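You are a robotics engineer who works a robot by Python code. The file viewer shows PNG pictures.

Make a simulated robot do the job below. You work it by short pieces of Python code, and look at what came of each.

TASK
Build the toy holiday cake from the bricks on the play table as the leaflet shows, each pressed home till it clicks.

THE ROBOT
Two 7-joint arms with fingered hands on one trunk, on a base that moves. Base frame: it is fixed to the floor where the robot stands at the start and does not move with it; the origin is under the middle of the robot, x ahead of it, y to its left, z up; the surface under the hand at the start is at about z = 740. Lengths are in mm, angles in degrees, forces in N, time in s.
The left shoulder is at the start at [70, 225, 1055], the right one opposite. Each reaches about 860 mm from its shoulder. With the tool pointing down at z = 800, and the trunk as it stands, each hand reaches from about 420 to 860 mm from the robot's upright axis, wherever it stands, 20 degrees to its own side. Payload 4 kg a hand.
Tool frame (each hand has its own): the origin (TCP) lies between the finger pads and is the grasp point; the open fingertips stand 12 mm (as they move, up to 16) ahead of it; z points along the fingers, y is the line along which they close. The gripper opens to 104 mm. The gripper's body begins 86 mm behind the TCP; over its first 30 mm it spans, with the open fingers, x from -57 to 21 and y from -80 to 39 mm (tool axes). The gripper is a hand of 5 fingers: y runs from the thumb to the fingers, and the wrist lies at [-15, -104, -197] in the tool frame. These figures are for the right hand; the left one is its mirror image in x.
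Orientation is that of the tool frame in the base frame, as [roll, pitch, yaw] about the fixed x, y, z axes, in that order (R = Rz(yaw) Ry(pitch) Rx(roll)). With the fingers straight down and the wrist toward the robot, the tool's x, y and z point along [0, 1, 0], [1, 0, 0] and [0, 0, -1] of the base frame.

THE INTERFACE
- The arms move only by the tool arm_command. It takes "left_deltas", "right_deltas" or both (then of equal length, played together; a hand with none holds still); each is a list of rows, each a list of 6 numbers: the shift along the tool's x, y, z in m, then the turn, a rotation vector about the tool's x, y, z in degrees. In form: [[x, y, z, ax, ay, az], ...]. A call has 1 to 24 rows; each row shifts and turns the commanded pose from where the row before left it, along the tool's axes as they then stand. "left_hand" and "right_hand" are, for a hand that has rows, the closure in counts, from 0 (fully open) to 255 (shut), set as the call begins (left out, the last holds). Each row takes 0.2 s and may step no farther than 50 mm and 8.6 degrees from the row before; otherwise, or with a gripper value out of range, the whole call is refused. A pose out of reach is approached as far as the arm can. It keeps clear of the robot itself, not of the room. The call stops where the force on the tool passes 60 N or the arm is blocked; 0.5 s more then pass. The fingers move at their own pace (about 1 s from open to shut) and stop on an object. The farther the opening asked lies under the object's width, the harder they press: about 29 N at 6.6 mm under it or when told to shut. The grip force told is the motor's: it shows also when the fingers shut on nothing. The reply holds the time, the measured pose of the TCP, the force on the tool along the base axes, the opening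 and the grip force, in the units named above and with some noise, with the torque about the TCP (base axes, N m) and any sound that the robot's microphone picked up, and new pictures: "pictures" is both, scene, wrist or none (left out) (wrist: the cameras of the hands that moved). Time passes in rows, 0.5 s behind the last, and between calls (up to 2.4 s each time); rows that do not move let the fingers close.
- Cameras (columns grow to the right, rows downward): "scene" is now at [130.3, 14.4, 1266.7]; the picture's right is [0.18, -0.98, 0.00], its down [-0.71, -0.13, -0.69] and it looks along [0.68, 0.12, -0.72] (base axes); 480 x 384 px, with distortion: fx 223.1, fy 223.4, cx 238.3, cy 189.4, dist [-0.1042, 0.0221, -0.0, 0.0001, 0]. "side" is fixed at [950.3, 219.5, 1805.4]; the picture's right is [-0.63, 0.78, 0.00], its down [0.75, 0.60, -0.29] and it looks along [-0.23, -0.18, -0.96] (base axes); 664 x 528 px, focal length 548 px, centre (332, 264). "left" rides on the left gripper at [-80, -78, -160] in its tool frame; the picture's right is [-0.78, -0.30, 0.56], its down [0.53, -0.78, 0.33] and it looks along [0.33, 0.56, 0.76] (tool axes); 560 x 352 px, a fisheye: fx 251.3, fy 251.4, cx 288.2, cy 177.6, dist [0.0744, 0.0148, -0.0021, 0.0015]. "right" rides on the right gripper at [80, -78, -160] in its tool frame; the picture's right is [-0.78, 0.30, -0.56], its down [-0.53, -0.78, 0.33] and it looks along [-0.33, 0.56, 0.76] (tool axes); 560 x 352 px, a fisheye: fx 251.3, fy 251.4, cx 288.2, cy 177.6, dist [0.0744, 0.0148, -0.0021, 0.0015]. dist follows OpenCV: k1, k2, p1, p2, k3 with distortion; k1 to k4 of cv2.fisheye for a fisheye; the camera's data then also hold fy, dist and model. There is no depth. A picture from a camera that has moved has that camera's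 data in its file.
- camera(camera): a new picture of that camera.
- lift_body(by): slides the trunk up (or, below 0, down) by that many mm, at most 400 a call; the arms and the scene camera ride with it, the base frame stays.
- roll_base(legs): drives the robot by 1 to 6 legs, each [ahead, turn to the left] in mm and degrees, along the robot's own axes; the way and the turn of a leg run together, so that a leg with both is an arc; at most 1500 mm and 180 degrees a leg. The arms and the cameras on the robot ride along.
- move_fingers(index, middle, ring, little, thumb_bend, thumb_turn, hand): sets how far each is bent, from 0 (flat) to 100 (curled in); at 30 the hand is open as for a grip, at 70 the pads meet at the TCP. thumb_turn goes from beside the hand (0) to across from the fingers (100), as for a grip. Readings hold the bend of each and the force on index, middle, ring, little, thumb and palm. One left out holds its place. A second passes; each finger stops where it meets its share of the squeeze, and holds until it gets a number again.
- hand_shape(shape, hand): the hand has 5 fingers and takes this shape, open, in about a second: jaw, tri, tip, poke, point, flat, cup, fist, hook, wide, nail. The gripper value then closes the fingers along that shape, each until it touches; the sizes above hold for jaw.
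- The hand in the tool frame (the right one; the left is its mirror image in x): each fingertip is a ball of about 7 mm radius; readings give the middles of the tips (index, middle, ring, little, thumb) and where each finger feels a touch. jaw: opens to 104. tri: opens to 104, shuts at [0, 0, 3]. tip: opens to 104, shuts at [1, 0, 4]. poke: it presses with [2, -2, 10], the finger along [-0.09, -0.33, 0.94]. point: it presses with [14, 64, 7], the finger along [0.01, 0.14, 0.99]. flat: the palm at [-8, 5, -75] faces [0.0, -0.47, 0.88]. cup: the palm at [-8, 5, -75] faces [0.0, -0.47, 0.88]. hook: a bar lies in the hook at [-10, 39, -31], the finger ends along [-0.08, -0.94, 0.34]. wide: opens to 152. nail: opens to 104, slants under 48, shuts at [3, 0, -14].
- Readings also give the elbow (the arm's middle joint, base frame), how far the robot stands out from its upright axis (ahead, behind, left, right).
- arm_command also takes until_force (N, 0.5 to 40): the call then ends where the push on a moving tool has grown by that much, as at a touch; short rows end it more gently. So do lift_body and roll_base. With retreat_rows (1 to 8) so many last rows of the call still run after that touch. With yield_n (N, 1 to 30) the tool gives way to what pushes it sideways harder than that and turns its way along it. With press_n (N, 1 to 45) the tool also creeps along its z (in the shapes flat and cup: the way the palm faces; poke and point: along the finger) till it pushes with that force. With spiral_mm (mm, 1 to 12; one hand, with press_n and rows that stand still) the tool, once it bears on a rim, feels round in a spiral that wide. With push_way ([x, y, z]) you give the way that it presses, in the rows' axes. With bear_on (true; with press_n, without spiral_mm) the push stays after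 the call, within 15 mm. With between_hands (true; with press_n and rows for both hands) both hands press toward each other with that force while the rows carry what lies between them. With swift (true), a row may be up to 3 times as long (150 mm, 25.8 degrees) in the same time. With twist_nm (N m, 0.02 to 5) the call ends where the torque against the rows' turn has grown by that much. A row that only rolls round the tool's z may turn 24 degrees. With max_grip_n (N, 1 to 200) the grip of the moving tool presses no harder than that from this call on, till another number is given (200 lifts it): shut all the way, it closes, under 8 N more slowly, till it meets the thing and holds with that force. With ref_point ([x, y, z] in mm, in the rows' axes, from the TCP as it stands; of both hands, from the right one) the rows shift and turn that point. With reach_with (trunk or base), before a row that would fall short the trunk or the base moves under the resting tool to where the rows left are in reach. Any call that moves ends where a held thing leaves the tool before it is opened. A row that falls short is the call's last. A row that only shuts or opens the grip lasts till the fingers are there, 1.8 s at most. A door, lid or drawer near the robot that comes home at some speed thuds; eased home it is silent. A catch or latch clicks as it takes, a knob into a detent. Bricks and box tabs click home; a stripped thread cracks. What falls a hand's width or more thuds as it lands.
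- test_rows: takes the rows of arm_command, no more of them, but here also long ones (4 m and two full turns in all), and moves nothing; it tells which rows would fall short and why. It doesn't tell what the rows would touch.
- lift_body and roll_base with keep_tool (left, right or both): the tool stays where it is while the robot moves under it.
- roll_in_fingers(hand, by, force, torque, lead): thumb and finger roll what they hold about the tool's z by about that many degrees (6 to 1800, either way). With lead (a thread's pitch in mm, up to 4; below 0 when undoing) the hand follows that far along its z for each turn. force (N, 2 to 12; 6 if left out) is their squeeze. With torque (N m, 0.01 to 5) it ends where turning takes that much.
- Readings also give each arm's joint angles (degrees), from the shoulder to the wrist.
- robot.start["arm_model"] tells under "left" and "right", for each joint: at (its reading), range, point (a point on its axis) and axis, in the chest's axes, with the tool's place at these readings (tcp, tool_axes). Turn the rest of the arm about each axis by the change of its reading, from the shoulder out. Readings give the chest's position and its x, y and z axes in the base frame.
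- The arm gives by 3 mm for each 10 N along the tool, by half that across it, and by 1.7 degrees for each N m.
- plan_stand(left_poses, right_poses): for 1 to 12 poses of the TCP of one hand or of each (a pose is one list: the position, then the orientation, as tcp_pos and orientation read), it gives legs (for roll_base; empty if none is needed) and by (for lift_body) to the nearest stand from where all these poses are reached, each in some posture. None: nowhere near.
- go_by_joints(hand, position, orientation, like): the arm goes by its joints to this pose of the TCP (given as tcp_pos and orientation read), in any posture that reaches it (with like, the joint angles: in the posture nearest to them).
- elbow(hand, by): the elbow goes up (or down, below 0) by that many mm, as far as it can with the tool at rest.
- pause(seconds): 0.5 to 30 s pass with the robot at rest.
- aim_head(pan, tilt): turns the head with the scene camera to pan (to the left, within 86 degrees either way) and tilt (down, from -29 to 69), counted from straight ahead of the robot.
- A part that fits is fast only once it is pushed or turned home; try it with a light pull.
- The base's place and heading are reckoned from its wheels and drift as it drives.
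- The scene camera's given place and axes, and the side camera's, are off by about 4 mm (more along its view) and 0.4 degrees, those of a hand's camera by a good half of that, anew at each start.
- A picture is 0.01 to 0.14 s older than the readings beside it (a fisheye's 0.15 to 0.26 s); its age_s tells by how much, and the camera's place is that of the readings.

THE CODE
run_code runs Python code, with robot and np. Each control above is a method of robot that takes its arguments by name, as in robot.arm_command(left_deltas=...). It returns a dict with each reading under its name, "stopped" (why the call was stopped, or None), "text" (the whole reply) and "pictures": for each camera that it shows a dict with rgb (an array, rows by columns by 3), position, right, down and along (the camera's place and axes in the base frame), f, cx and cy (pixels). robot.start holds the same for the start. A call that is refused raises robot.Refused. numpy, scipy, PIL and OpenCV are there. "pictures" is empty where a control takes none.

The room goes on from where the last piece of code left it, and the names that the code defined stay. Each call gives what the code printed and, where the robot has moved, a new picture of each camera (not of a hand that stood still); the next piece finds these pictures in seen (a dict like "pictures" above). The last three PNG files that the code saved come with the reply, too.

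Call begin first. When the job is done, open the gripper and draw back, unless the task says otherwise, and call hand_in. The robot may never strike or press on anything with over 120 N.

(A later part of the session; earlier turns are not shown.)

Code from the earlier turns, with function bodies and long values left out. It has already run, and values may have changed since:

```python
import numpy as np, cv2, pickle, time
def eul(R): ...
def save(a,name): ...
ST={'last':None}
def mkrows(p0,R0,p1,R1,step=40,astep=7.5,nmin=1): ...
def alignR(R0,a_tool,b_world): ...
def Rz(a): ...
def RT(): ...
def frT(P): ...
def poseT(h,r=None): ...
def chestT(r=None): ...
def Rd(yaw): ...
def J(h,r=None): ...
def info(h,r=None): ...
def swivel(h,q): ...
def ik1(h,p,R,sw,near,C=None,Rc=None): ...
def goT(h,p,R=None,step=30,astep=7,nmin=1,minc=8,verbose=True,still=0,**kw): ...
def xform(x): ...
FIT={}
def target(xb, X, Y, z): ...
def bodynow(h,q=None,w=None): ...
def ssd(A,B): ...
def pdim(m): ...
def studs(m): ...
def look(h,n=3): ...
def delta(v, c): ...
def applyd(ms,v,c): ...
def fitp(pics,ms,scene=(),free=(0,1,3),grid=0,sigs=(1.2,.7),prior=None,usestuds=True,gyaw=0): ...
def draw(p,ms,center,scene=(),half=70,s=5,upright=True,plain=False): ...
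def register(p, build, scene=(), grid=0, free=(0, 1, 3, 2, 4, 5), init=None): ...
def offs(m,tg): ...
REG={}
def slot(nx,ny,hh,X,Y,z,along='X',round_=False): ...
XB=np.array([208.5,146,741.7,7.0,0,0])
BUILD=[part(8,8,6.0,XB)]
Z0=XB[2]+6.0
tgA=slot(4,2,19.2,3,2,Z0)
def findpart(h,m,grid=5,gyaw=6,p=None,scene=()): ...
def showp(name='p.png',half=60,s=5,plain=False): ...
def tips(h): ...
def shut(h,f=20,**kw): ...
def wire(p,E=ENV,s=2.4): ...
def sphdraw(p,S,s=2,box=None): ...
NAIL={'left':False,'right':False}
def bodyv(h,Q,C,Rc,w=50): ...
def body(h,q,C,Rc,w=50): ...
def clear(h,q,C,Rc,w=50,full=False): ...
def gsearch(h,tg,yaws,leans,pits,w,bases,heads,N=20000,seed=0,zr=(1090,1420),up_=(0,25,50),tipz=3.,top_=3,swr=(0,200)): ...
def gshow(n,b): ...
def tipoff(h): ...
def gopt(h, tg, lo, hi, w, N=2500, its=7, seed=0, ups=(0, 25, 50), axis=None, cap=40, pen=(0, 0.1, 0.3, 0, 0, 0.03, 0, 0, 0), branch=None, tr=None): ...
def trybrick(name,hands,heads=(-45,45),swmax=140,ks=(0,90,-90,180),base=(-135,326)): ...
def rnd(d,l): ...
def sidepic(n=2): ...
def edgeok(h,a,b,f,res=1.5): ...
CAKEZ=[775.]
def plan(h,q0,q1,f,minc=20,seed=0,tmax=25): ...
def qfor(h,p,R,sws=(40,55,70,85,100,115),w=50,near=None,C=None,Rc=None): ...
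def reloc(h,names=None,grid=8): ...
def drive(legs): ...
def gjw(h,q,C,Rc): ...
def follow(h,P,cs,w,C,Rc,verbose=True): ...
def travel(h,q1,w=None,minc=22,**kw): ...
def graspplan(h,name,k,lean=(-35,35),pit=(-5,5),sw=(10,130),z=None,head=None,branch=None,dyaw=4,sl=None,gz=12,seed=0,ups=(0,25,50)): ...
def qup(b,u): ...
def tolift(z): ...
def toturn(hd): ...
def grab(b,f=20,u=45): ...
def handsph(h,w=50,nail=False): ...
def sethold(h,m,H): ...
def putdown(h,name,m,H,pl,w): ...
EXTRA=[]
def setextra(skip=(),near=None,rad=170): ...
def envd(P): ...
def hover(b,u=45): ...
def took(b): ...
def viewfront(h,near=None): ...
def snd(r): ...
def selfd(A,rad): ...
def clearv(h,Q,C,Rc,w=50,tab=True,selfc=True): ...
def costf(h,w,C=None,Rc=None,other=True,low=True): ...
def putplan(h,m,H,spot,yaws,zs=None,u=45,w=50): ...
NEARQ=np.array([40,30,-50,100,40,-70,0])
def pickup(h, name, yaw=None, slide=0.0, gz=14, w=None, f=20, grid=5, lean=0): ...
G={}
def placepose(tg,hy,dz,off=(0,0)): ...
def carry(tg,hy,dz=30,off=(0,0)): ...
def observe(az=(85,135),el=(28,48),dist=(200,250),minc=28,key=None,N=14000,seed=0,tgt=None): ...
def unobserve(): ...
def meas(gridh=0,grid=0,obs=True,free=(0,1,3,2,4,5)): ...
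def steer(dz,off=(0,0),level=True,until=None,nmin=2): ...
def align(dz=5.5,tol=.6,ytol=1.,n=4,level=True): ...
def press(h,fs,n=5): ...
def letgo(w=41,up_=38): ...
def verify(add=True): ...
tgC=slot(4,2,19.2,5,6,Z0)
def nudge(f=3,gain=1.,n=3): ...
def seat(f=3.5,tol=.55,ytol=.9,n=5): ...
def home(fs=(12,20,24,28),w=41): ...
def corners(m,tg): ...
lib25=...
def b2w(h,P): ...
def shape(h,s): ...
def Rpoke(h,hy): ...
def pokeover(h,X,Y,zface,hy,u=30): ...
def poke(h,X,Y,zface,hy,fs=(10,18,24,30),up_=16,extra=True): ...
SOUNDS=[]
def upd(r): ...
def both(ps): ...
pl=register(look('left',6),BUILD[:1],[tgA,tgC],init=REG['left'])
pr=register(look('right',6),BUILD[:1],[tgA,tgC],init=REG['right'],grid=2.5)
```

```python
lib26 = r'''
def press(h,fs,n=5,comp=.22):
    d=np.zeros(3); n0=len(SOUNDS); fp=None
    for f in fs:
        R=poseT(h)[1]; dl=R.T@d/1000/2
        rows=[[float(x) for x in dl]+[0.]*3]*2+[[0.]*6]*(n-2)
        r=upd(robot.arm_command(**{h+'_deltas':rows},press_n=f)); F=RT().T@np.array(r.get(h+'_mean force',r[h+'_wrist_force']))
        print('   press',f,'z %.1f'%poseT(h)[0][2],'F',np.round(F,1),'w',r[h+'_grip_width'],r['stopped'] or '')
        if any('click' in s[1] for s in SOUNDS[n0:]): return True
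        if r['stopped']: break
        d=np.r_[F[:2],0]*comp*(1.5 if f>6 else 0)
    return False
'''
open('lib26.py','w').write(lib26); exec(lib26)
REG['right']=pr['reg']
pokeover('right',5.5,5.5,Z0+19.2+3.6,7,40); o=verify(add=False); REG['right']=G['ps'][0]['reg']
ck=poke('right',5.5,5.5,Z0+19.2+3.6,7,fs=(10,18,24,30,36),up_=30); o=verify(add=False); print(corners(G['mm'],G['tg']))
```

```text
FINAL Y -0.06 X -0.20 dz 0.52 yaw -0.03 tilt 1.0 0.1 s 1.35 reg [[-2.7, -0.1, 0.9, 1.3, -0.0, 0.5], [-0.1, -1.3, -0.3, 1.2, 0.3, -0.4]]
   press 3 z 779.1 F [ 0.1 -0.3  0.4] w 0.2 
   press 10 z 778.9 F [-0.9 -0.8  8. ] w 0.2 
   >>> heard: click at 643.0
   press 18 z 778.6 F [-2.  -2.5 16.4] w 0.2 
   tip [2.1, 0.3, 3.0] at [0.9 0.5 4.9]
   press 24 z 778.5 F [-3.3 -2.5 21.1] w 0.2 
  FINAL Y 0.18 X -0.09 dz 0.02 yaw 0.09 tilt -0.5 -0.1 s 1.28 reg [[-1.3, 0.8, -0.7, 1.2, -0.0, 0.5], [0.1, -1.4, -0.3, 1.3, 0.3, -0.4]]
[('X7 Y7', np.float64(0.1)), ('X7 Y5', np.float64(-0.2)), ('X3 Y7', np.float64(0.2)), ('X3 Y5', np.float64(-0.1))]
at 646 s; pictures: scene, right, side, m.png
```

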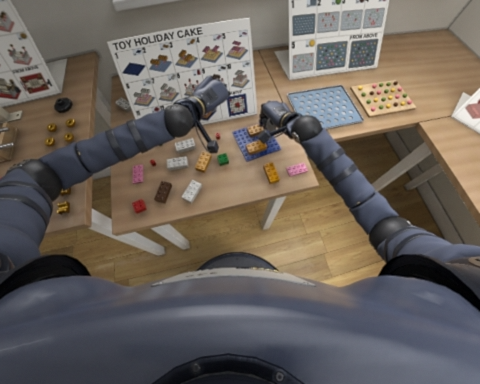

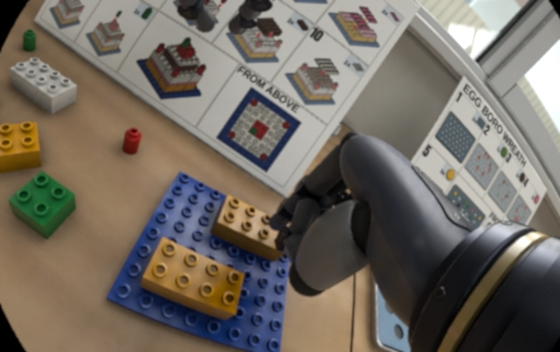

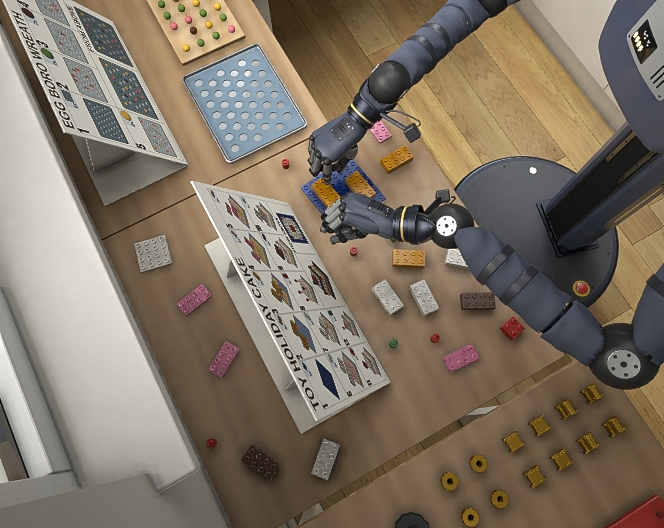

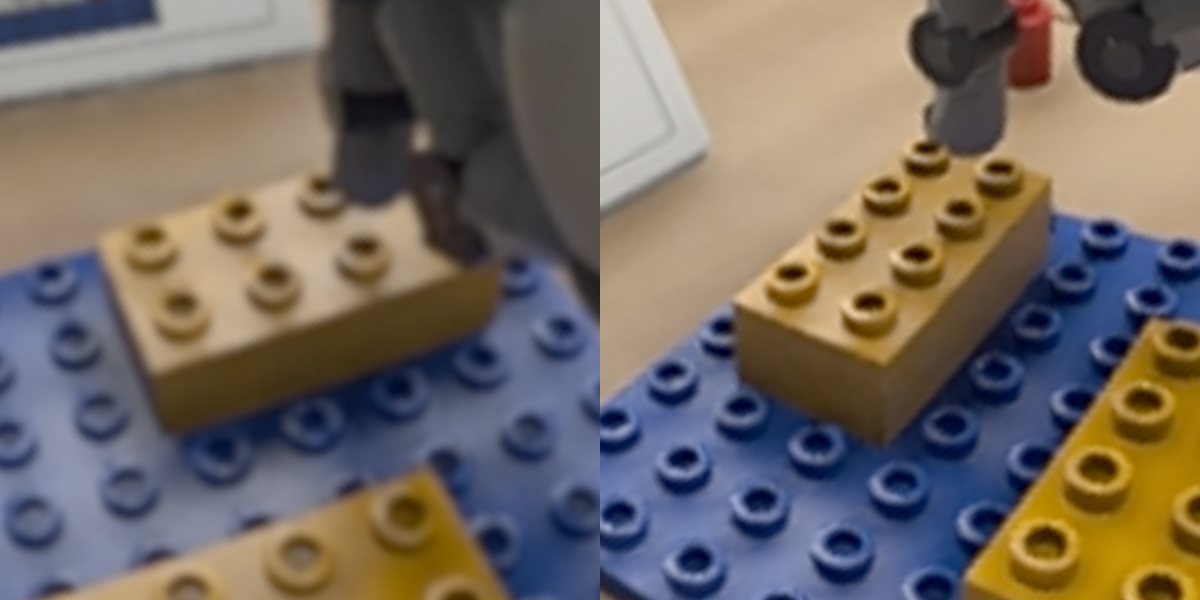

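```python
lib27 = r'''
def addbuild():
    tg=G['tg']; BUILD.append(tg); CAKEZ[0]=max(CAKEZ[0],tg['x'][2]+tg['h']+4.1); DONE.append((G.get('name'),tg)); recanon()
DONE=[]
def recanon():
    v=np.mean([p['regv'] for p in G['ps']],0); v=np.array([v[0],v[1],0,v[3],0,0]); c=BUILD[0]['x'][:3]+[0,0,6]
    R,t=delta(v,c)
    for m,n in zip(BUILD,applyd(BUILD,v,c)): m['x']=n['x']
    XB[:]=BUILD[0]['x']
    for k in list(REG): Rg,tg_=REG[k]; REG[k]=(Rg@R.T,tg_-Rg@R.T@t)
    print('  plate now',np.round(XB[[0,1,3]],1))
def highspot(m,tg):
    R,t=xform(m['x']); d=pdim(m); Rt,tt=xform(tg['x']); Rb=Rz(XB[3])
    cs=np.array([[a*d[0]/2,b*d[1]/2,0] for a in (-1,1) for b in (-1,1)]); z=(cs@R.T+t)[:,2]-tt[2]
    S=studs(tg)[:,:2]; cand=[(s,3.6) for s in S]+[(np.array([(i-(tg['nx']-2)/2)*16,(j-(tg['ny']-2)/2)*16]),0.) for i in range(tg['nx']-1) for j in range(tg['ny']-1)]
    if (z.max()-z.min()<.7 and z.min()>.8): want=np.zeros(2)
    else:
        w=np.maximum(z-max(z.min(),0)*.5,0.02); want=(cs[:,:2]*w[:,None]).sum(0)/w.sum()*np.array([.6,.8])
    want=(Rt.T@R@np.r_[want,0])[:2]
    s,dz=min(cand,key=lambda c:np.linalg.norm((c[0]-want)*[1,1.3])); L=(Rt@np.r_[s,0]+tt-np.r_[XB[:2],0])@Rb
    return round(4-L[1]/16,2),round(4+L[0]/16,2),tt[2]+tg['h']+dz+max(z.mean(),0),np.round(z,1)
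def finish(hy=None,tries=4,fs=(10,17,23,29)):
    h=G['h']; hy=G['hy'] if hy is None else hy; tg=G['tg']
    if ST['last'][h+'_shape']!='poke':
        p=poseT(h)[0]; goT(h,[p[0],p[1],max(p[2],CAKEZ[0]+30,tg['x'][2]+tg['h']+35)],verbose=False); shape(h,'poke')
    for i in range(tries):
        X,Y,zf,z=highspot(G['mm'],tg); print('  poke at',X,Y,'corners',z)
        if i==0:
            pokeover(h,X,Y,zf,hy,32); p=register(look(h,2),BUILD,[G['mm']],init=REG.get(h)); REG[h]=p['reg']
        ck=poke(h,X,Y,zf,hy,fs=fs,up_=28); o=verify(add=False); REG[h]=G['ps'][0]['reg']
        if ck: return True
        if np.hypot(o[0],o[1])>1.2: print('shifted'); return False
    return False
'''
open('lib27.py','w').write(lib27); exec(lib27)
addbuild()
goT('right',poseT('right')[0]+[-30,-30,40]); unobserve(); shape('right','tip')
pickup('right','or2',yaw=95,slide=-13)
tgB=slot(4,2,19.2,6,3,Z0,'Y'); carry(tgB,98,off=(2.5,-2.5))
observe(); meas(gridh=2.5,grid=2.5)
```

```text
plate now [207.9 145.7   8.2]
r T [200.6  94.2 831.3] yaw 5.9 tilt [-19.2   5.3] F [0.3 0.5 0.5] w 0.2 gf 0.2 q [ 20  30 -33 104  24 -48  21] clr 126 leaf 58 stop None []
  path 8 clr [65, 66, 73, 73, 79, 94, 116]
  real clr [66, 75, 114, 140]
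l T [ 170.4  519.6 1079.9] yaw -24.9 tilt [-0.2  0.1] F [ 0.4 -0.5 -0.1] w 9.8 gf 0.0 q [ 64  77 -44 132  75 -81  41] clr 140 lkit 6 stop None []
  path 7 clr [36, 42, 41, 39, 39, 33]
  real clr [45, 41, 42, 39, 51, 31]
r T [ 84.9 132.9 800.7] yaw 93.2 tilt [-0.1 -0.1] F [ 0.4 -0.4 -0.1] w 45.9 gf 0.0 q [ 37  33 -48  92  82 -82 -68] clr 107 table 58 stop None []
  part [ 70.9 137.3 741.7   2.3] moved [-0.5  6.1 -0.8] s 0.95 [398]
  grasp clr (50.7, 'parts', 49)
r T [ 82.8 138.4 757.8] yaw 92.1 tilt [0.2 0. ] F [-0.  -0.1 -0.1] w 28.0 gf 20.2 q [ 34  32 -49  88  80 -78 -71] clr 64 table 58 stop None []
  tips [[0.7, 19.9, 3.7], [-0.5, -19.6, 1.7]] [18.4, 0.0, 0.1, 0.0, 18.3, 0.0]
  part [ 72.3 138.4 782.5   5. ] moved [-0.1  1.   2.2] s 0.9 [272]
  path 6 clr [42, 42, 44, 44, 36]
  real clr [41, 42, 44, 47, 35]
r T [207.  109.4 828.9] yaw 95.9 tilt [0.1 0. ] F [ 0.2  0.2 -0.3] w 25.9 gf 19.8 q [ 57  19 -51  56  86 -88 -85] clr 112 leaf 65 stop None []
r T [206.7 110.4 793.7] yaw 95.9 tilt [ 0.1 -0.1] F [ 0.1  0.2 -0.1] w 26.0 gf 20.4 q [ 55  17 -52  51  85 -86 -89] clr 94 table 66 stop None []
  obs c 48 [  71.   27. -103.   91.  -51.   35.  -16.] [100. 145. 858.] az/el [89. 36.] 221 los 0.75
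  path 10 clr [120, 107, 102, 102, 103, 112, 63, 44, 36]
  real clr [103, 113, 62, 45, 35]
l T [ 99.3 145.1 859.7] yaw 170.7 tilt [73.8 43.9] F [-0.  -0.4  0.5] w 9.7 gf 0.2 q [  71   27 -102   91  -51   35  -16] clr 120 table 24 stop None []
  reg [([-1.3, 0.1, -0.5, -0.2, -0.0, -0.0], np.float64(1.06), 1179), ([-2.3, 0.3, -1.7, 0.3, 0.2, 0.2], np.float64(1.52), 2014)] held [ 0.4  0.5  0.4 -1.8 -0.9  0.2] 1.2 [272, 295]
  OFF Y -0.40 X 2.08 dz 30.38 yaw -1.46 tilt -0.7 0.3
at 681 s; pictures: scene, right, left, side, p.png, h.png, m.png
```

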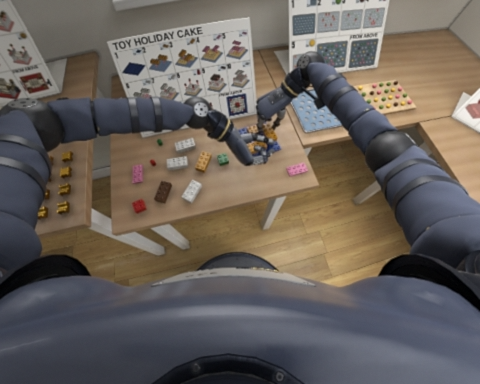

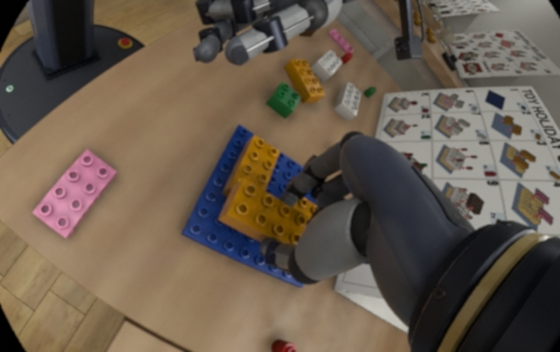

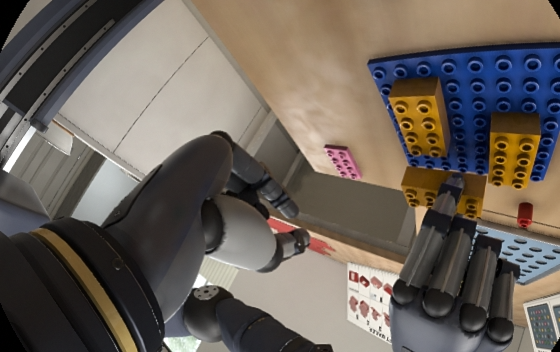

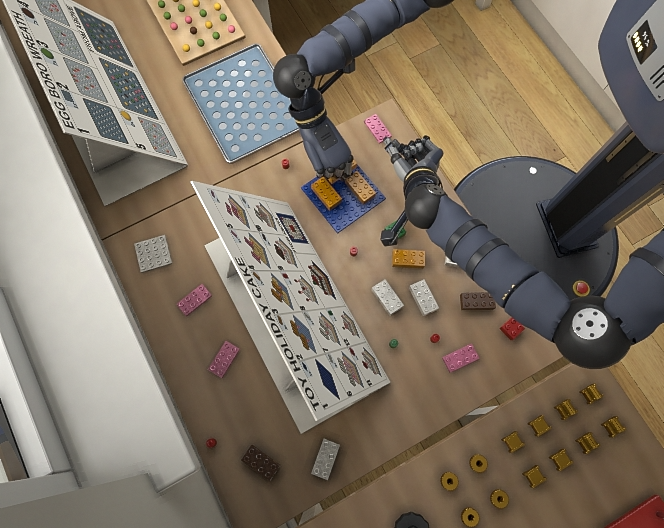

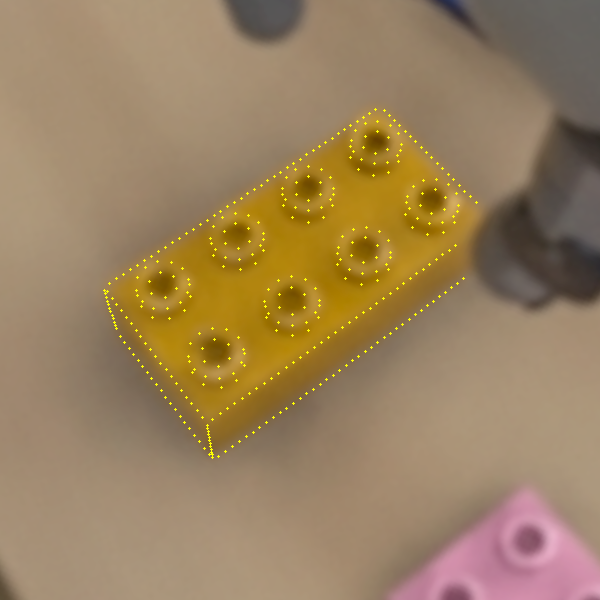

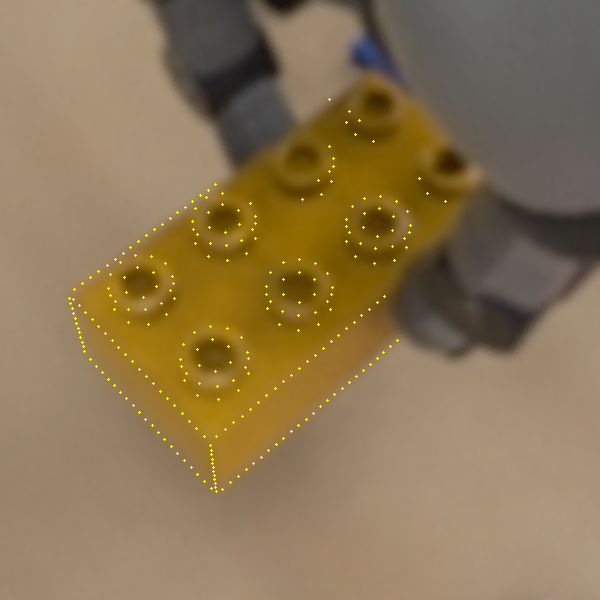

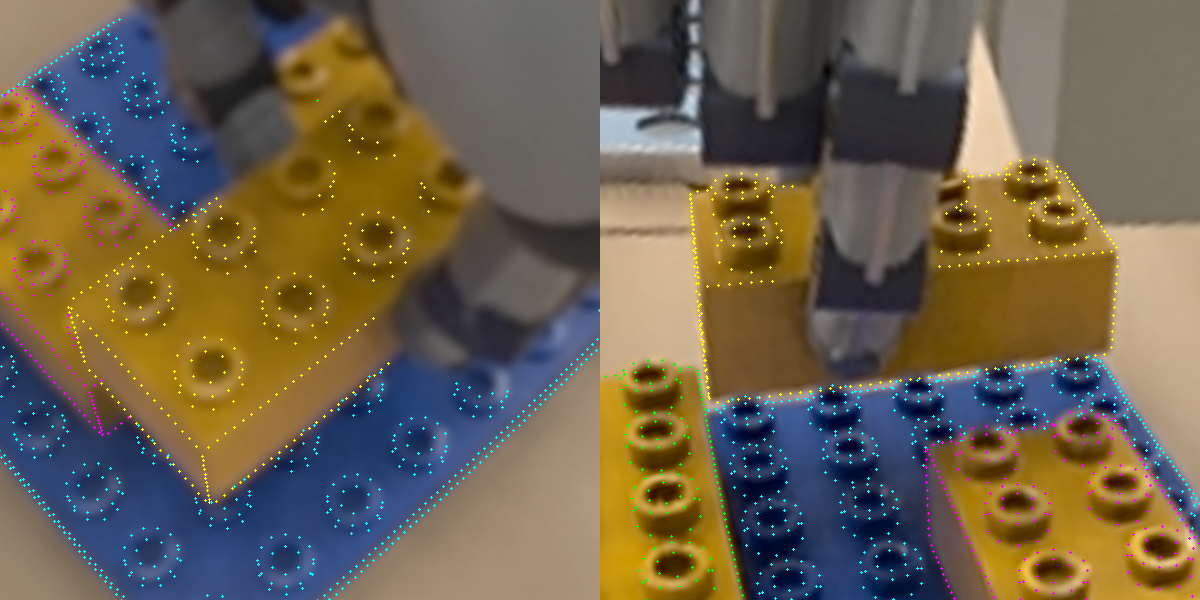

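```python
steer(26,off=(2.5,-2.5)); meas()
r=steer(8,off=(2.5,-2.5),until=3); meas(gridh=1.3)
steer(6,off=(.4,-.4)); o=meas()
if np.hypot(o[0],o[1])>1.5 or abs(o[3])>1.5: steer(6,off=(.3,-.3)); o=meas()
ok=seat(); print(ok)
```

```text
reg [([-1.3, 0.6, 0.1, -0.2, -0.0, -0.1], np.float64(1.08), 1109), ([-2.4, 0.2, -1.8, 0.3, 0.3, 0.2], np.float64(1.52), 1928)] held [-0.4  0.7 -0.1  0.2 -0.1 -0.2] 1.13 [273, 290]
  OFF Y -3.55 X 2.80 dz 26.23 yaw -0.24 tilt -0.5 -0.0
  reg [([-1.9, 1.2, -0.5, -0.1, -0.0, -0.1], np.float64(1.09), 1003), ([-2.4, 0.2, -1.9, 0.3, 0.4, 0.2], np.float64(1.57), 1737)] held [-0.6  0.5  0.1  0.4  0.3 -0.1] 1.18 [267, 262]
  OFF Y -2.97 X 2.95 dz 7.22 yaw 0.35 tilt 0.2 -0.4
  reg [([-1.2, -0.1, 0.1, -0.2, -0.0, -0.1], np.float64(1.1), 1056), ([-2.5, 0.2, -1.8, 0.2, 0.4, 0.2], np.float64(1.56), 1699)] held [ 0.2 -1.  -0.2 -0.1  0.2  0.2] 1.17 [268, 267]
  OFF Y -0.22 X -0.41 dz 5.14 yaw -0.01 tilt 0.5 0.4
   press 3.5 z 767.3 F [-0.3 -0.5  2.6] w 26.0 
  reg [([-0.4, 0.6, -0.3, -0.2, -0.0, -0.1], np.float64(1.08), 1027), ([-2.4, 0.4, -1.8, 0.2, 0.4, 0.2], np.float64(1.58), 1704)] held [ 1.8  0.4 -0.7 -0.3 -0.4  0.1] 1.12 [270, 239]
  OFF Y -0.01 X -0.09 dz 3.34 yaw -0.27 tilt 0.1 0.6
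True
at 689 s; pictures: scene, right, side, m.png
```

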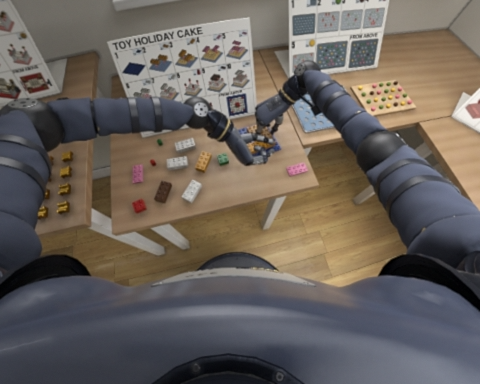

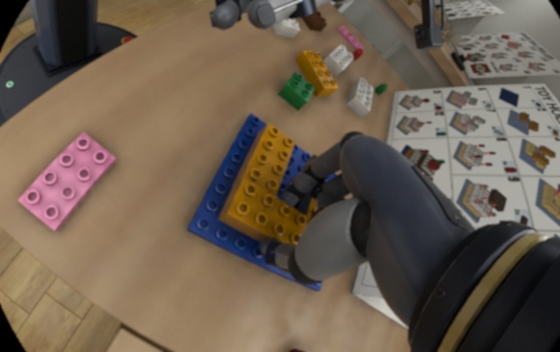

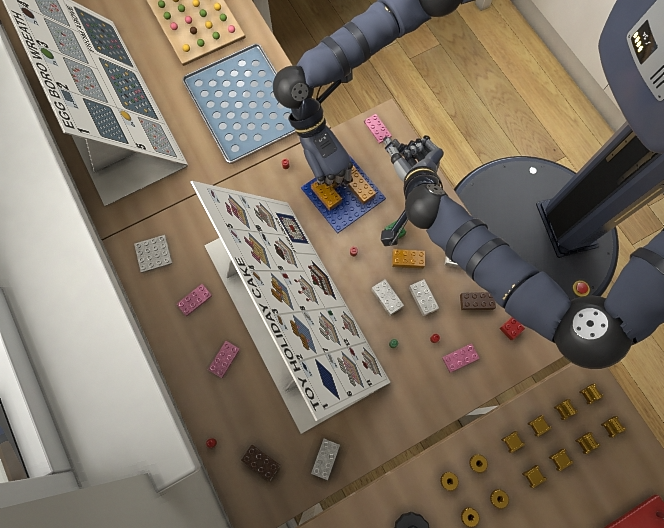

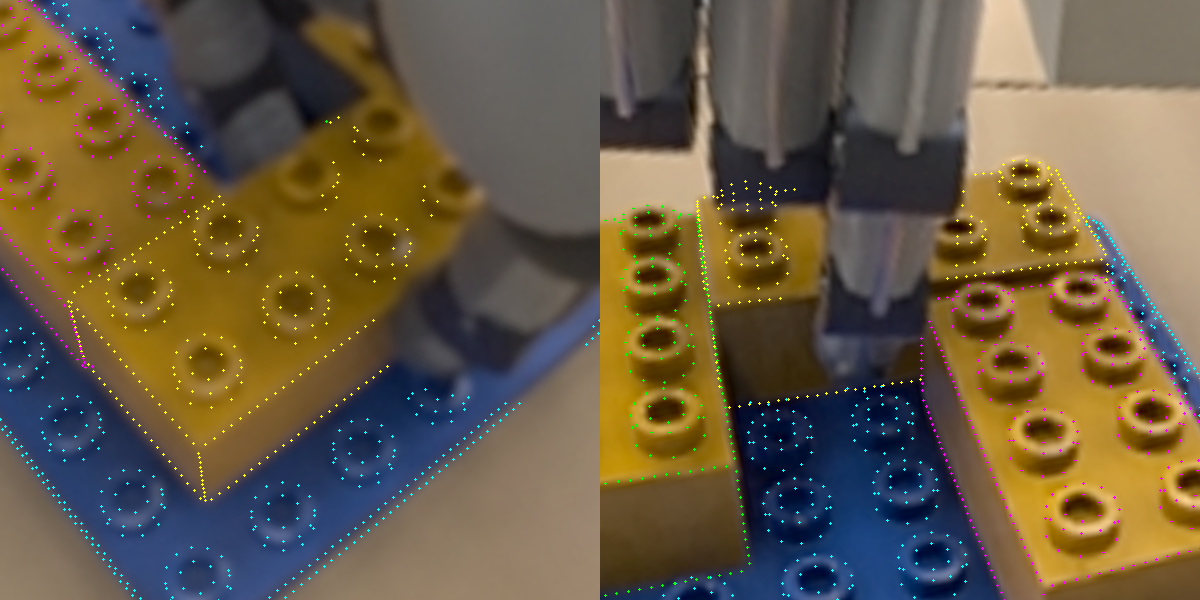

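```python
press('right',[8]); letgo(40); o=verify(add=False); REG['right']=G['ps'][0]['reg']
if np.hypot(o[0],o[1])<.9:
    if finish(): addbuild()
```

```text
press 8 z 766.9 F [-1.3 -1.1  6.5] w 25.1 
   open F [-0.4 -0.4 -0.9] []
r T [204.6 113.6 804.7] yaw 97.0 tilt [-0.6  0.3] F [ 0.4 -1.   0.1] w 39.3 gf 0.0 q [ 56  16 -50  51  85 -88 -89] clr 106 leaf 34 stop None []
  FINAL Y -0.18 X -0.03 dz 3.17 yaw -0.18 tilt 0.2 1.0 s 1.29 reg [[1.2, 1.0, 0.1, -0.4, -0.0, -0.2], [-1.5, 0.5, -1.9, -0.0, 0.4, 0.2]]
  poke at 6.0 3.0 corners [3.6 3.8 2.6 2.7]
   press 3 z 788.5 F [-0.1  0.1 -0.2] w 0.0 
   press 10 z 786.1 F [-0.4  0.6 -0.5] w 0.0 
   press 17 z 782.9 F [-0.1 -0.2  0.1] w 0.0 
   press 23 z 782.2 F [-0.8  0.   2.2] w 0.0 
   press 29 z 782.3 F [ 2.4 -0.   7.2] w 0.0 
   tip [2.3, 1.3, 2.7] at [-8.2  2.1 10.7]
  FINAL Y -0.35 X -0.18 dz 2.84 yaw -0.43 tilt -0.6 0.3 s 1.19 reg [[-0.7, 2.2, -0.1, -0.3, 0.0, -0.1], [-1.6, 0.6, -1.8, -0.0, 0.4, 0.2]]
  poke at 6.0 3.0 corners [3.2 2.9 2.8 2.5]
   press 3 z 785.1 F [ 0.2 -0.4  0.2] w 0.0 
   press 10 z 781.1 F [-0.1  0.3  0.2] w 0.0 
   press 17 z 780.9 F [1.2 0.2 7.3] w 0.0 
   press 23 z 780.7 F [ 1.9  0.  11.9] w 0.0 
   press 29 z 780.5 F [ 0.3  0.7 14.2] w 0.0 
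   tip [1.9, 1.1, 3.1] at [-5.7 -0.6  8.3]
  FINAL Y -0.15 X 0.13 dz 1.95 yaw -0.05 tilt -1.1 -2.2 s 1.15 reg [[-0.7, 1.7, -0.5, -0.4, 0.1, -0.1], [-1.5, 0.5, -1.9, -0.0, 0.4, 0.2]]
  poke at 6.0 4.0 corners [1.  0.4 3.5 2.9]
   press 3 z 792.6 F [ 0.2 -0.3 -0.2] w 0.0 
   press 10 z 789.4 F [-0.1  0.5  0. ] w 0.0 
   press 17 z 785.6 F [0.2 0.2 0.6] w 0.0 
   press 23 z 783.5 F [-0.8 -0.5  0.2] w 0.0 
   press 29 z 781.2 F [ 0.1  0.  -0.4] w 0.0 
   tip [2.4, -1.8, 2.7] at [-21.    0.8   9.9]
  FINAL Y -0.11 X -0.14 dz 2.03 yaw 0.09 tilt -0.9 -2.4 s 1.14 reg [[-0.1, 1.6, 0.5, -0.2, 0.1, -0.1], [-1.6, 0.5, -1.9, -0.0, 0.4, 0.2]]
  poke at 6.0 4.0 corners [1.  0.5 3.6 3.1]
   press 3 z 795.7 F [-0.2  0.1 -0.1] w 0.0 
   press 10 z 792.3 F [-0.1 -0.  -0.5] w 0.0 
   press 17 z 789.8 F [ 0.1 -0.2  0.1] w 0.0 
   press 23 z 787.2 F [ 0.6 -0.2 -0.7] w 0.0 
   press 29 z 784.5 F [-0.6 -0.9 -0.7] w 0.0 
   tip [2.4, -1.8, 2.7] at [-21.5   0.8  12.1]
  FINAL Y -0.17 X 0.02 dz 1.98 yaw -0.21 tilt -1.0 -2.2 s 1.15 reg [[0.7, 0.4, -0.7, -0.2, 0.1, -0.1], [-1.6, 0.5, -1.9, -0.0, 0.4, 0.2]]
at 730 s; pictures: scene, right, side, m.png
```

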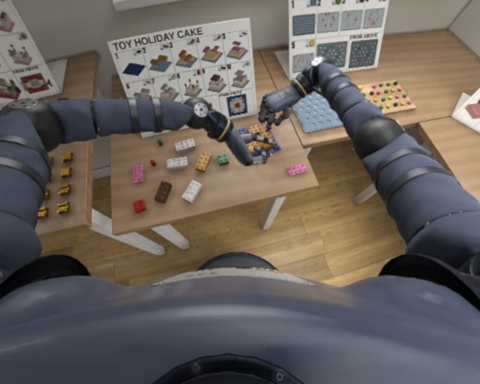

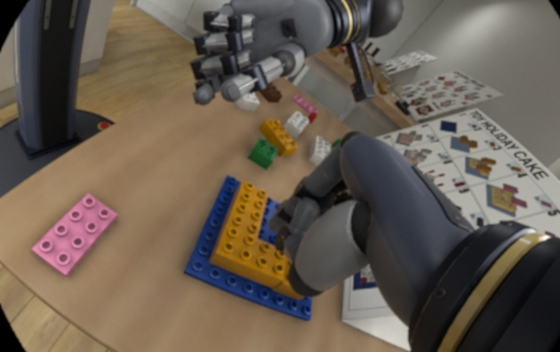

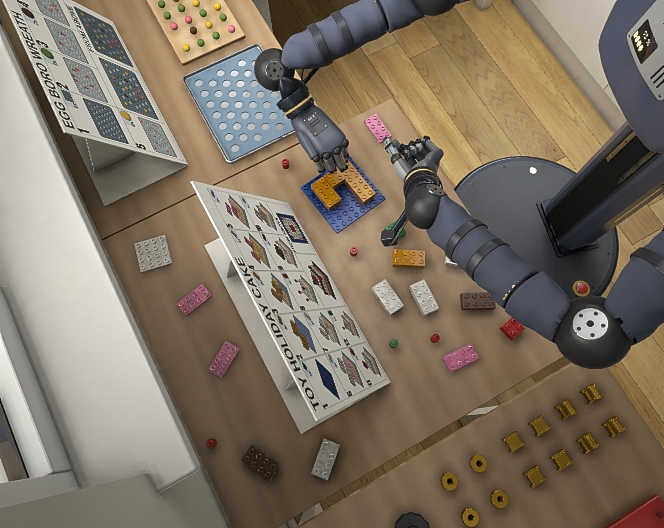

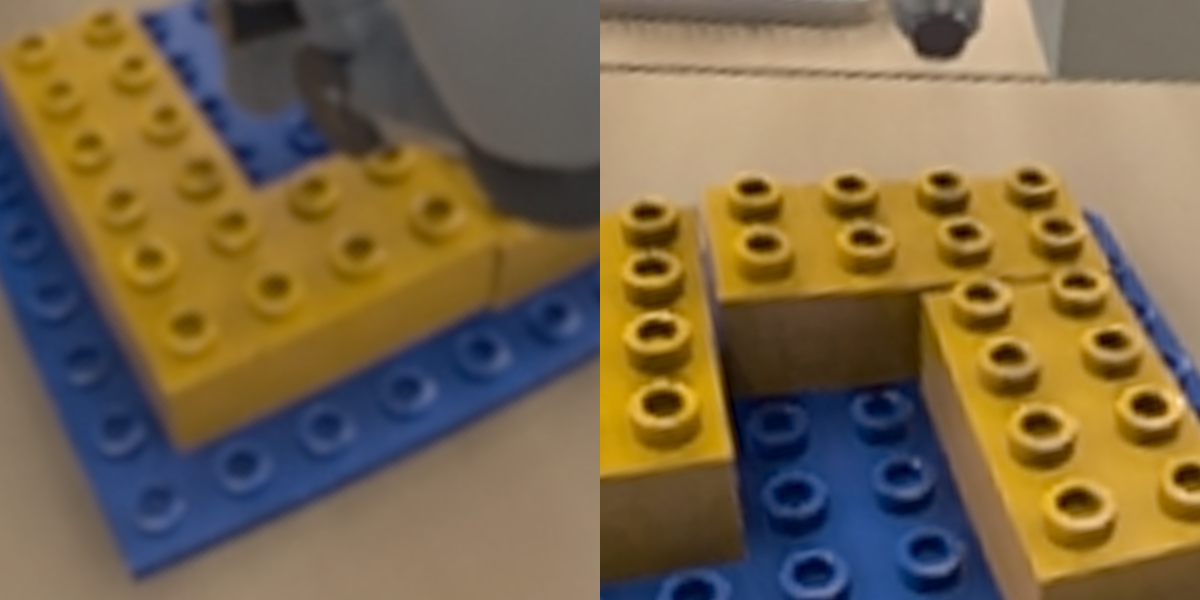

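```python
info('right'); print(ST['last']['text'][-700:])
C,Rc=chestT()
for hy in (7,30,50,70,98):
    R=Rpoke('right',hy); p=target(XB,6,4,Z0+19.2+7)-R@tips('right')[0]
    q,mg=ik1('right',p,R,55,NEARQ); print(hy,np.round(q),round(mg),round(ssd(bodynow('right',q),bodynow('left'))))
    t=robot.test_rows(right_deltas=mkrows(*poseT('right'),p,R,1e9,1e9,12)); print(t['text'].split('\n')[0])
```

```text
r T [195.1 116.8 812.4] yaw 96.9 tilt [-19.2   5.3] F [ 0.2 -0.6  0.2] w 0.0 gf 0.1 q [  59   11  -47   27   98  -97 -103] clr 114 leaf 34 stop None []
3, -0.01]
right_grip_width: 0.0
right_grip_force: 0.1
right_shape: poke
right_bend: [71.0, 93.0, 95.0, 96.0, 100.0, 100.0]
right_finger forces: [0.0, 0.0, 0.1, 0.1, 0.1, 0.0]
right_fingertips: [[2.4, -1.8, 2.7], [-8.7, -3.8, -47.4], [-25.3, -7.5, -54.7], [-36.7, -8.9, -61.3], [6.4, -3.3, -41.2]]
right_joint angles: [59.3, 11.0, -46.9, 27.4, 98.5, -97.0, -103.2]
right_elbow: [274.1, -97.9, 1040.2]
trunk travel left (down, up): [-690.0, 250.0]
robot x, y, heading: [145.8, 334.6, -36.6]
stands out: [707.0, 270.0, 427.0, 346.0]
chest position: [147.6, 335.9, 1194.8]
chest axes: [[0.8038, -0.5949, -0.0002], [0.5949, 0.8038, 0.0], [0.0001, -0.0001, 1.0]]
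head pan, tilt: [0.0, 66.0]
stops so far: 1
7 [ 28.  33. -51.  95.  16. -36.  38.] 49 7
every row is in reach
30 [ 30.  33. -46.  85.  67. -34. -22.] 56 47
every row is in reach
50 [ 38.  30. -46.  71.  95. -49. -59.] 53 76
every row is in reach
70 [ 48.  23. -50.  50. 106. -69. -82.] 46 87
every row is in reach
98 [  68.   -2.  124.    7.  -76.  -98. -122.] -999 66
right hand would fall short: row 5, 7, 10, 12 (row 5: joint 4 at its end (1 is at the shoulder); short by 5.0 mm and 0.0 degrees; the last pose is in reach with the trunk moved by -100.0 mm; with reach_with the robot looks for a place from which the rows are in reach)
at 730 s; pictures: scene, side
```

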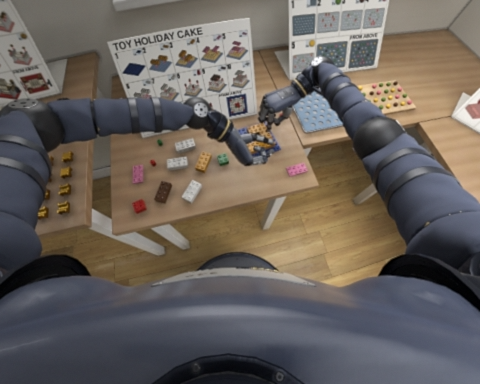

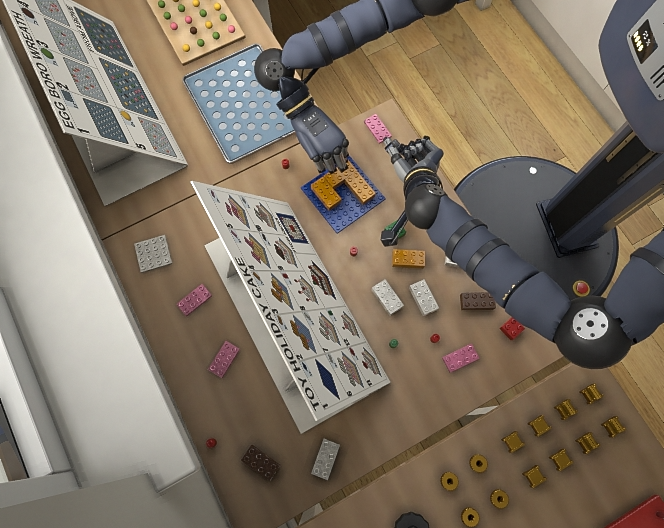

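```python
lib28 = r'''
def sync(h,p,R):
    q,mg=ik1(h,p,R,swivel(h,J(h)),J(h))
    if mg<4 or q[3]<30: raise RuntimeError('poor posture %s %s'%(mg,q))
    if np.abs(q-J(h)).max()>12: raise RuntimeError('sync step too big')
    return upd(robot.go_by_joints(hand=h,position=[float(x) for x in frT(p)],orientation=[float(x) for x in eul(RT()@R)],like=[float(x) for x in q]))
def pokeover(h,X,Y,zface,hy,u=30):
    R=Rpoke(h,hy); c=b2w(h,target(XB,X,Y,zface+7.2))-R@np.array([2.1 if h=='right' else -2.1,.5,3.])
    q,mg=ik1(h,c,R,swivel(h,J(h)),J(h))
    if mg<8 or q[3]<40: raise RuntimeError('poor posture %s %s'%(mg,q))
    EXTRA.clear(); goT(h,c+[0,0,u],R,step=12,verbose=False); return c,R
def tiperr(h,X,Y,zface):
    p,R=poseT(h); return (p+R@tips(h)[0]-b2w(h,target(XB,X,Y,zface)))@Rz(XB[3])
def poke(h,X,Y,zface,hy,fs=(10,18,24,30),up_=16,extra=True):
    c,R=pokeover(h,X,Y,zface,hy,12); e=tiperr(h,X,Y,zface)
    goT(h,np.r_[poseT(h)[0][:2]-(Rz(XB[3])@e)[:2]*.8,c[2]+4],R,step=3,verbose=False,minc=None); e=tiperr(h,X,Y,zface)
    if np.hypot(e[0],e[1])>3: raise RuntimeError('tip off %s'%e)
    press(h,[4],8); ck=press(h,fs); print('   tip at',np.round(tiperr(h,X,Y,zface),1))
    if ck and extra: press(h,[fs[min(2,len(fs)-1)]],3)
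    goT(h,poseT(h)[0]+[0,0,up_],step=6,verbose=False,minc=None); return ck
'''
open('lib28.py','w').write(lib28); exec(lib28)
sync('right',poseT('right')[0]+[0,0,15],poseT('right')[1])
if finish(45): addbuild()
```

```text
poke at 6.0 4.0 corners [1.1 0.5 3.5 2.9]
   press 4 z 777.5 F [-1.  -0.2  2.6] w 0.0 
   press 10 z 774.5 F [-1.8 -0.9  7.4] w 0.0 
   press 17 z 774.2 F [-2.2 -2.1 16.1] w 0.0 
   press 23 z 774.4 F [-1.8 -1.4 22. ] w 0.0 
   press 29 z 773.6 F [-1.8 -1.2 28.8] w 0.0 
   tip at [ 3.2 -0.3  4.4]
  FINAL Y 0.28 X -0.32 dz 1.03 yaw 0.29 tilt -0.1 1.2 s 0.94 reg [[3.9, -1.5, -1.9, -1.2, 0.0, -0.1], [-9.4, -4.0, -1.4, -1.0, 0.4, 0.1]]
  poke at 6.0 2.0 corners [1.7 1.7 0.4 0.3]
   press 4 z 777.0 F [ 0.2 -0.4  2.4] w 0.0 
   press 10 z 775.1 F [ 1.2 -0.9  7.8] w 0.0 
   >>> heard: click at 751.8
   press 17 z 774.7 F [ 3.6  2.2 15.9] w 0.0 
   tip at [-0.6 -2.7  6.4]
   press 23 z 774.2 F [ 3.4  3.1 21.2] w 0.0 
  FINAL Y 0.08 X -0.40 dz -0.05 yaw 0.31 tilt 0.9 -0.3 s 0.87 reg [[2.0, -6.2, -3.7, -0.6, -0.0, -0.2], [-2.4, -7.6, -1.5, -1.2, 0.4, 0.2]]
  plate now [207.7 138.8   7.3]
at 755 s; pictures: scene, right, side, m.png
```

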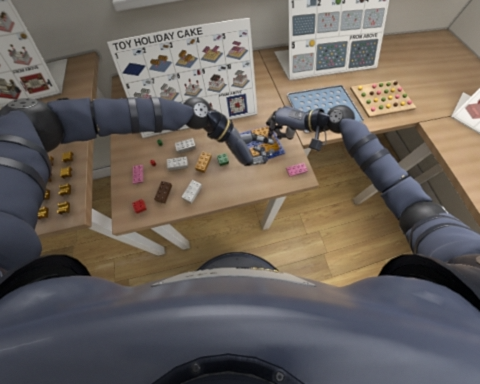

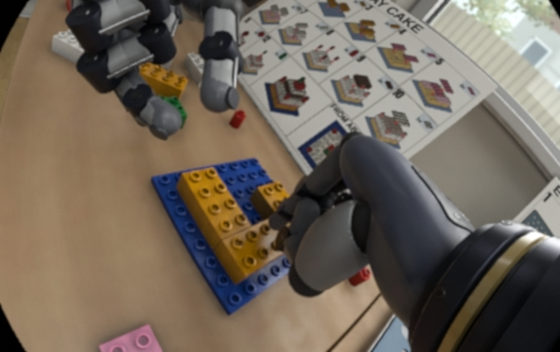

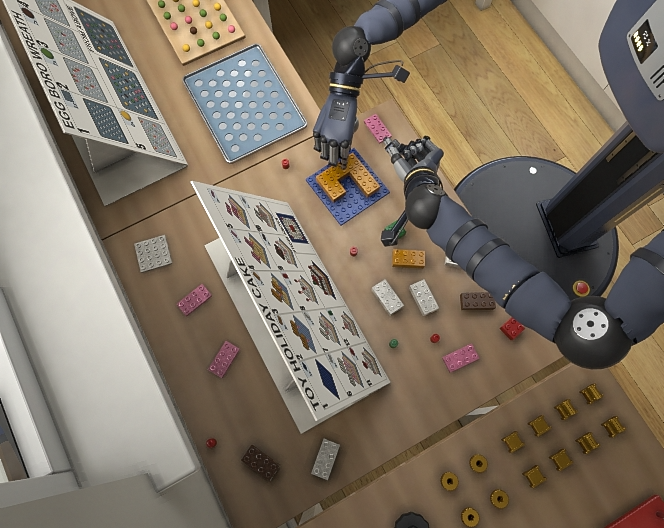

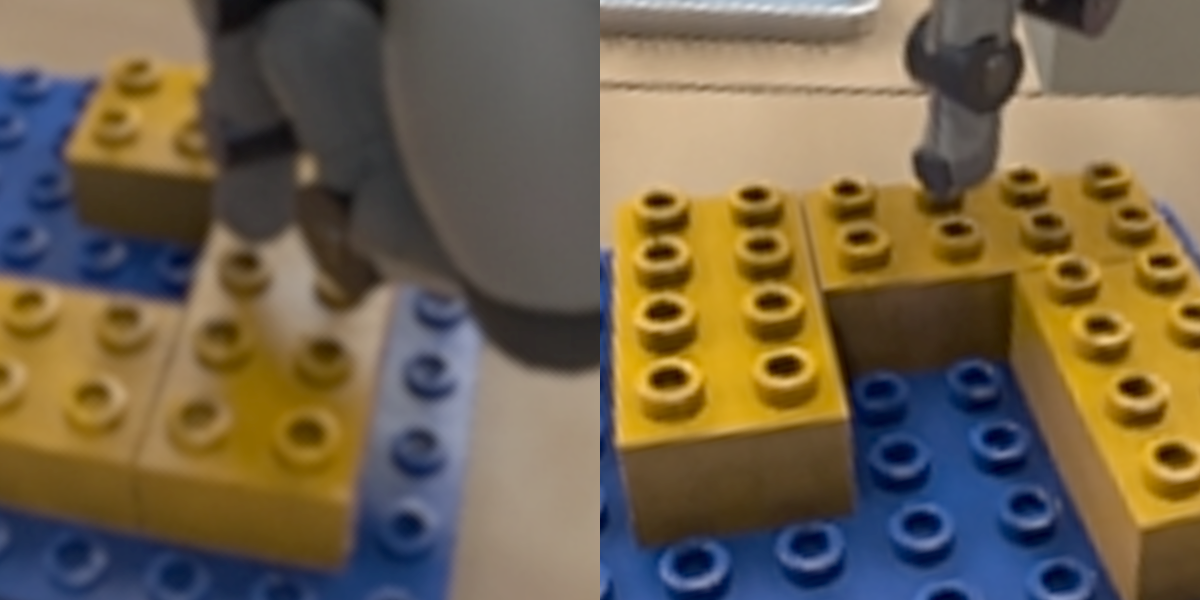

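```python
lib29 = r'''
def refind(p,grid=16,gyaw=3):
    # wide search on outlines only, then fine
    fitp([p],BUILD,free=(0,1,3),grid=grid,gyaw=gyaw,usestuds=False,sigs=(1.5,.9)); c=BUILD[0]['x'][:3]+[0,0,6]
    return register(p,BUILD,init=delta(FIT['v'],c))
def relocplate(hs=('right','left'),grid=16):
    ps=[refind(look(k,2),grid) for k in hs]
    for p,k in zip(ps,hs): REG[k]=p['reg']; print('  ',k,np.round(p['regv'],1),p['regs'],p['regn'])
    G['ps']=ps; recanon(); return ps
'''
open('lib29.py','w').write(lib29); exec(lib29)
goT('right',poseT('right')[0]+[10,-70,50])
ps=[refind(look(k,2)) for k in ('right','left')]
for p in ps: print(np.round(p['regv'],1),p['regs'])
save(np.hstack([draw(p,BUILD,np.r_[XB[:2],Z0+8],half=85,s=4) for p in ps]),'a.png')
```

```text
r T [197.4  35.  836.6] yaw 43.8 tilt [-19.8   5.3] F [-0.2  0.2 -1.4] w 0.0 gf 0.2 q [ 34  38 -33  79  93 -56 -53] clr 141 table 50 stop None []
[-16.1  -2.8  -0.1  -0.7   0.    0. ] 1.06
[-18.2  -2.6  -1.3  -0.3   0.2   0.1] 1.56
at 758 s; pictures: scene, right, side, a.png
```

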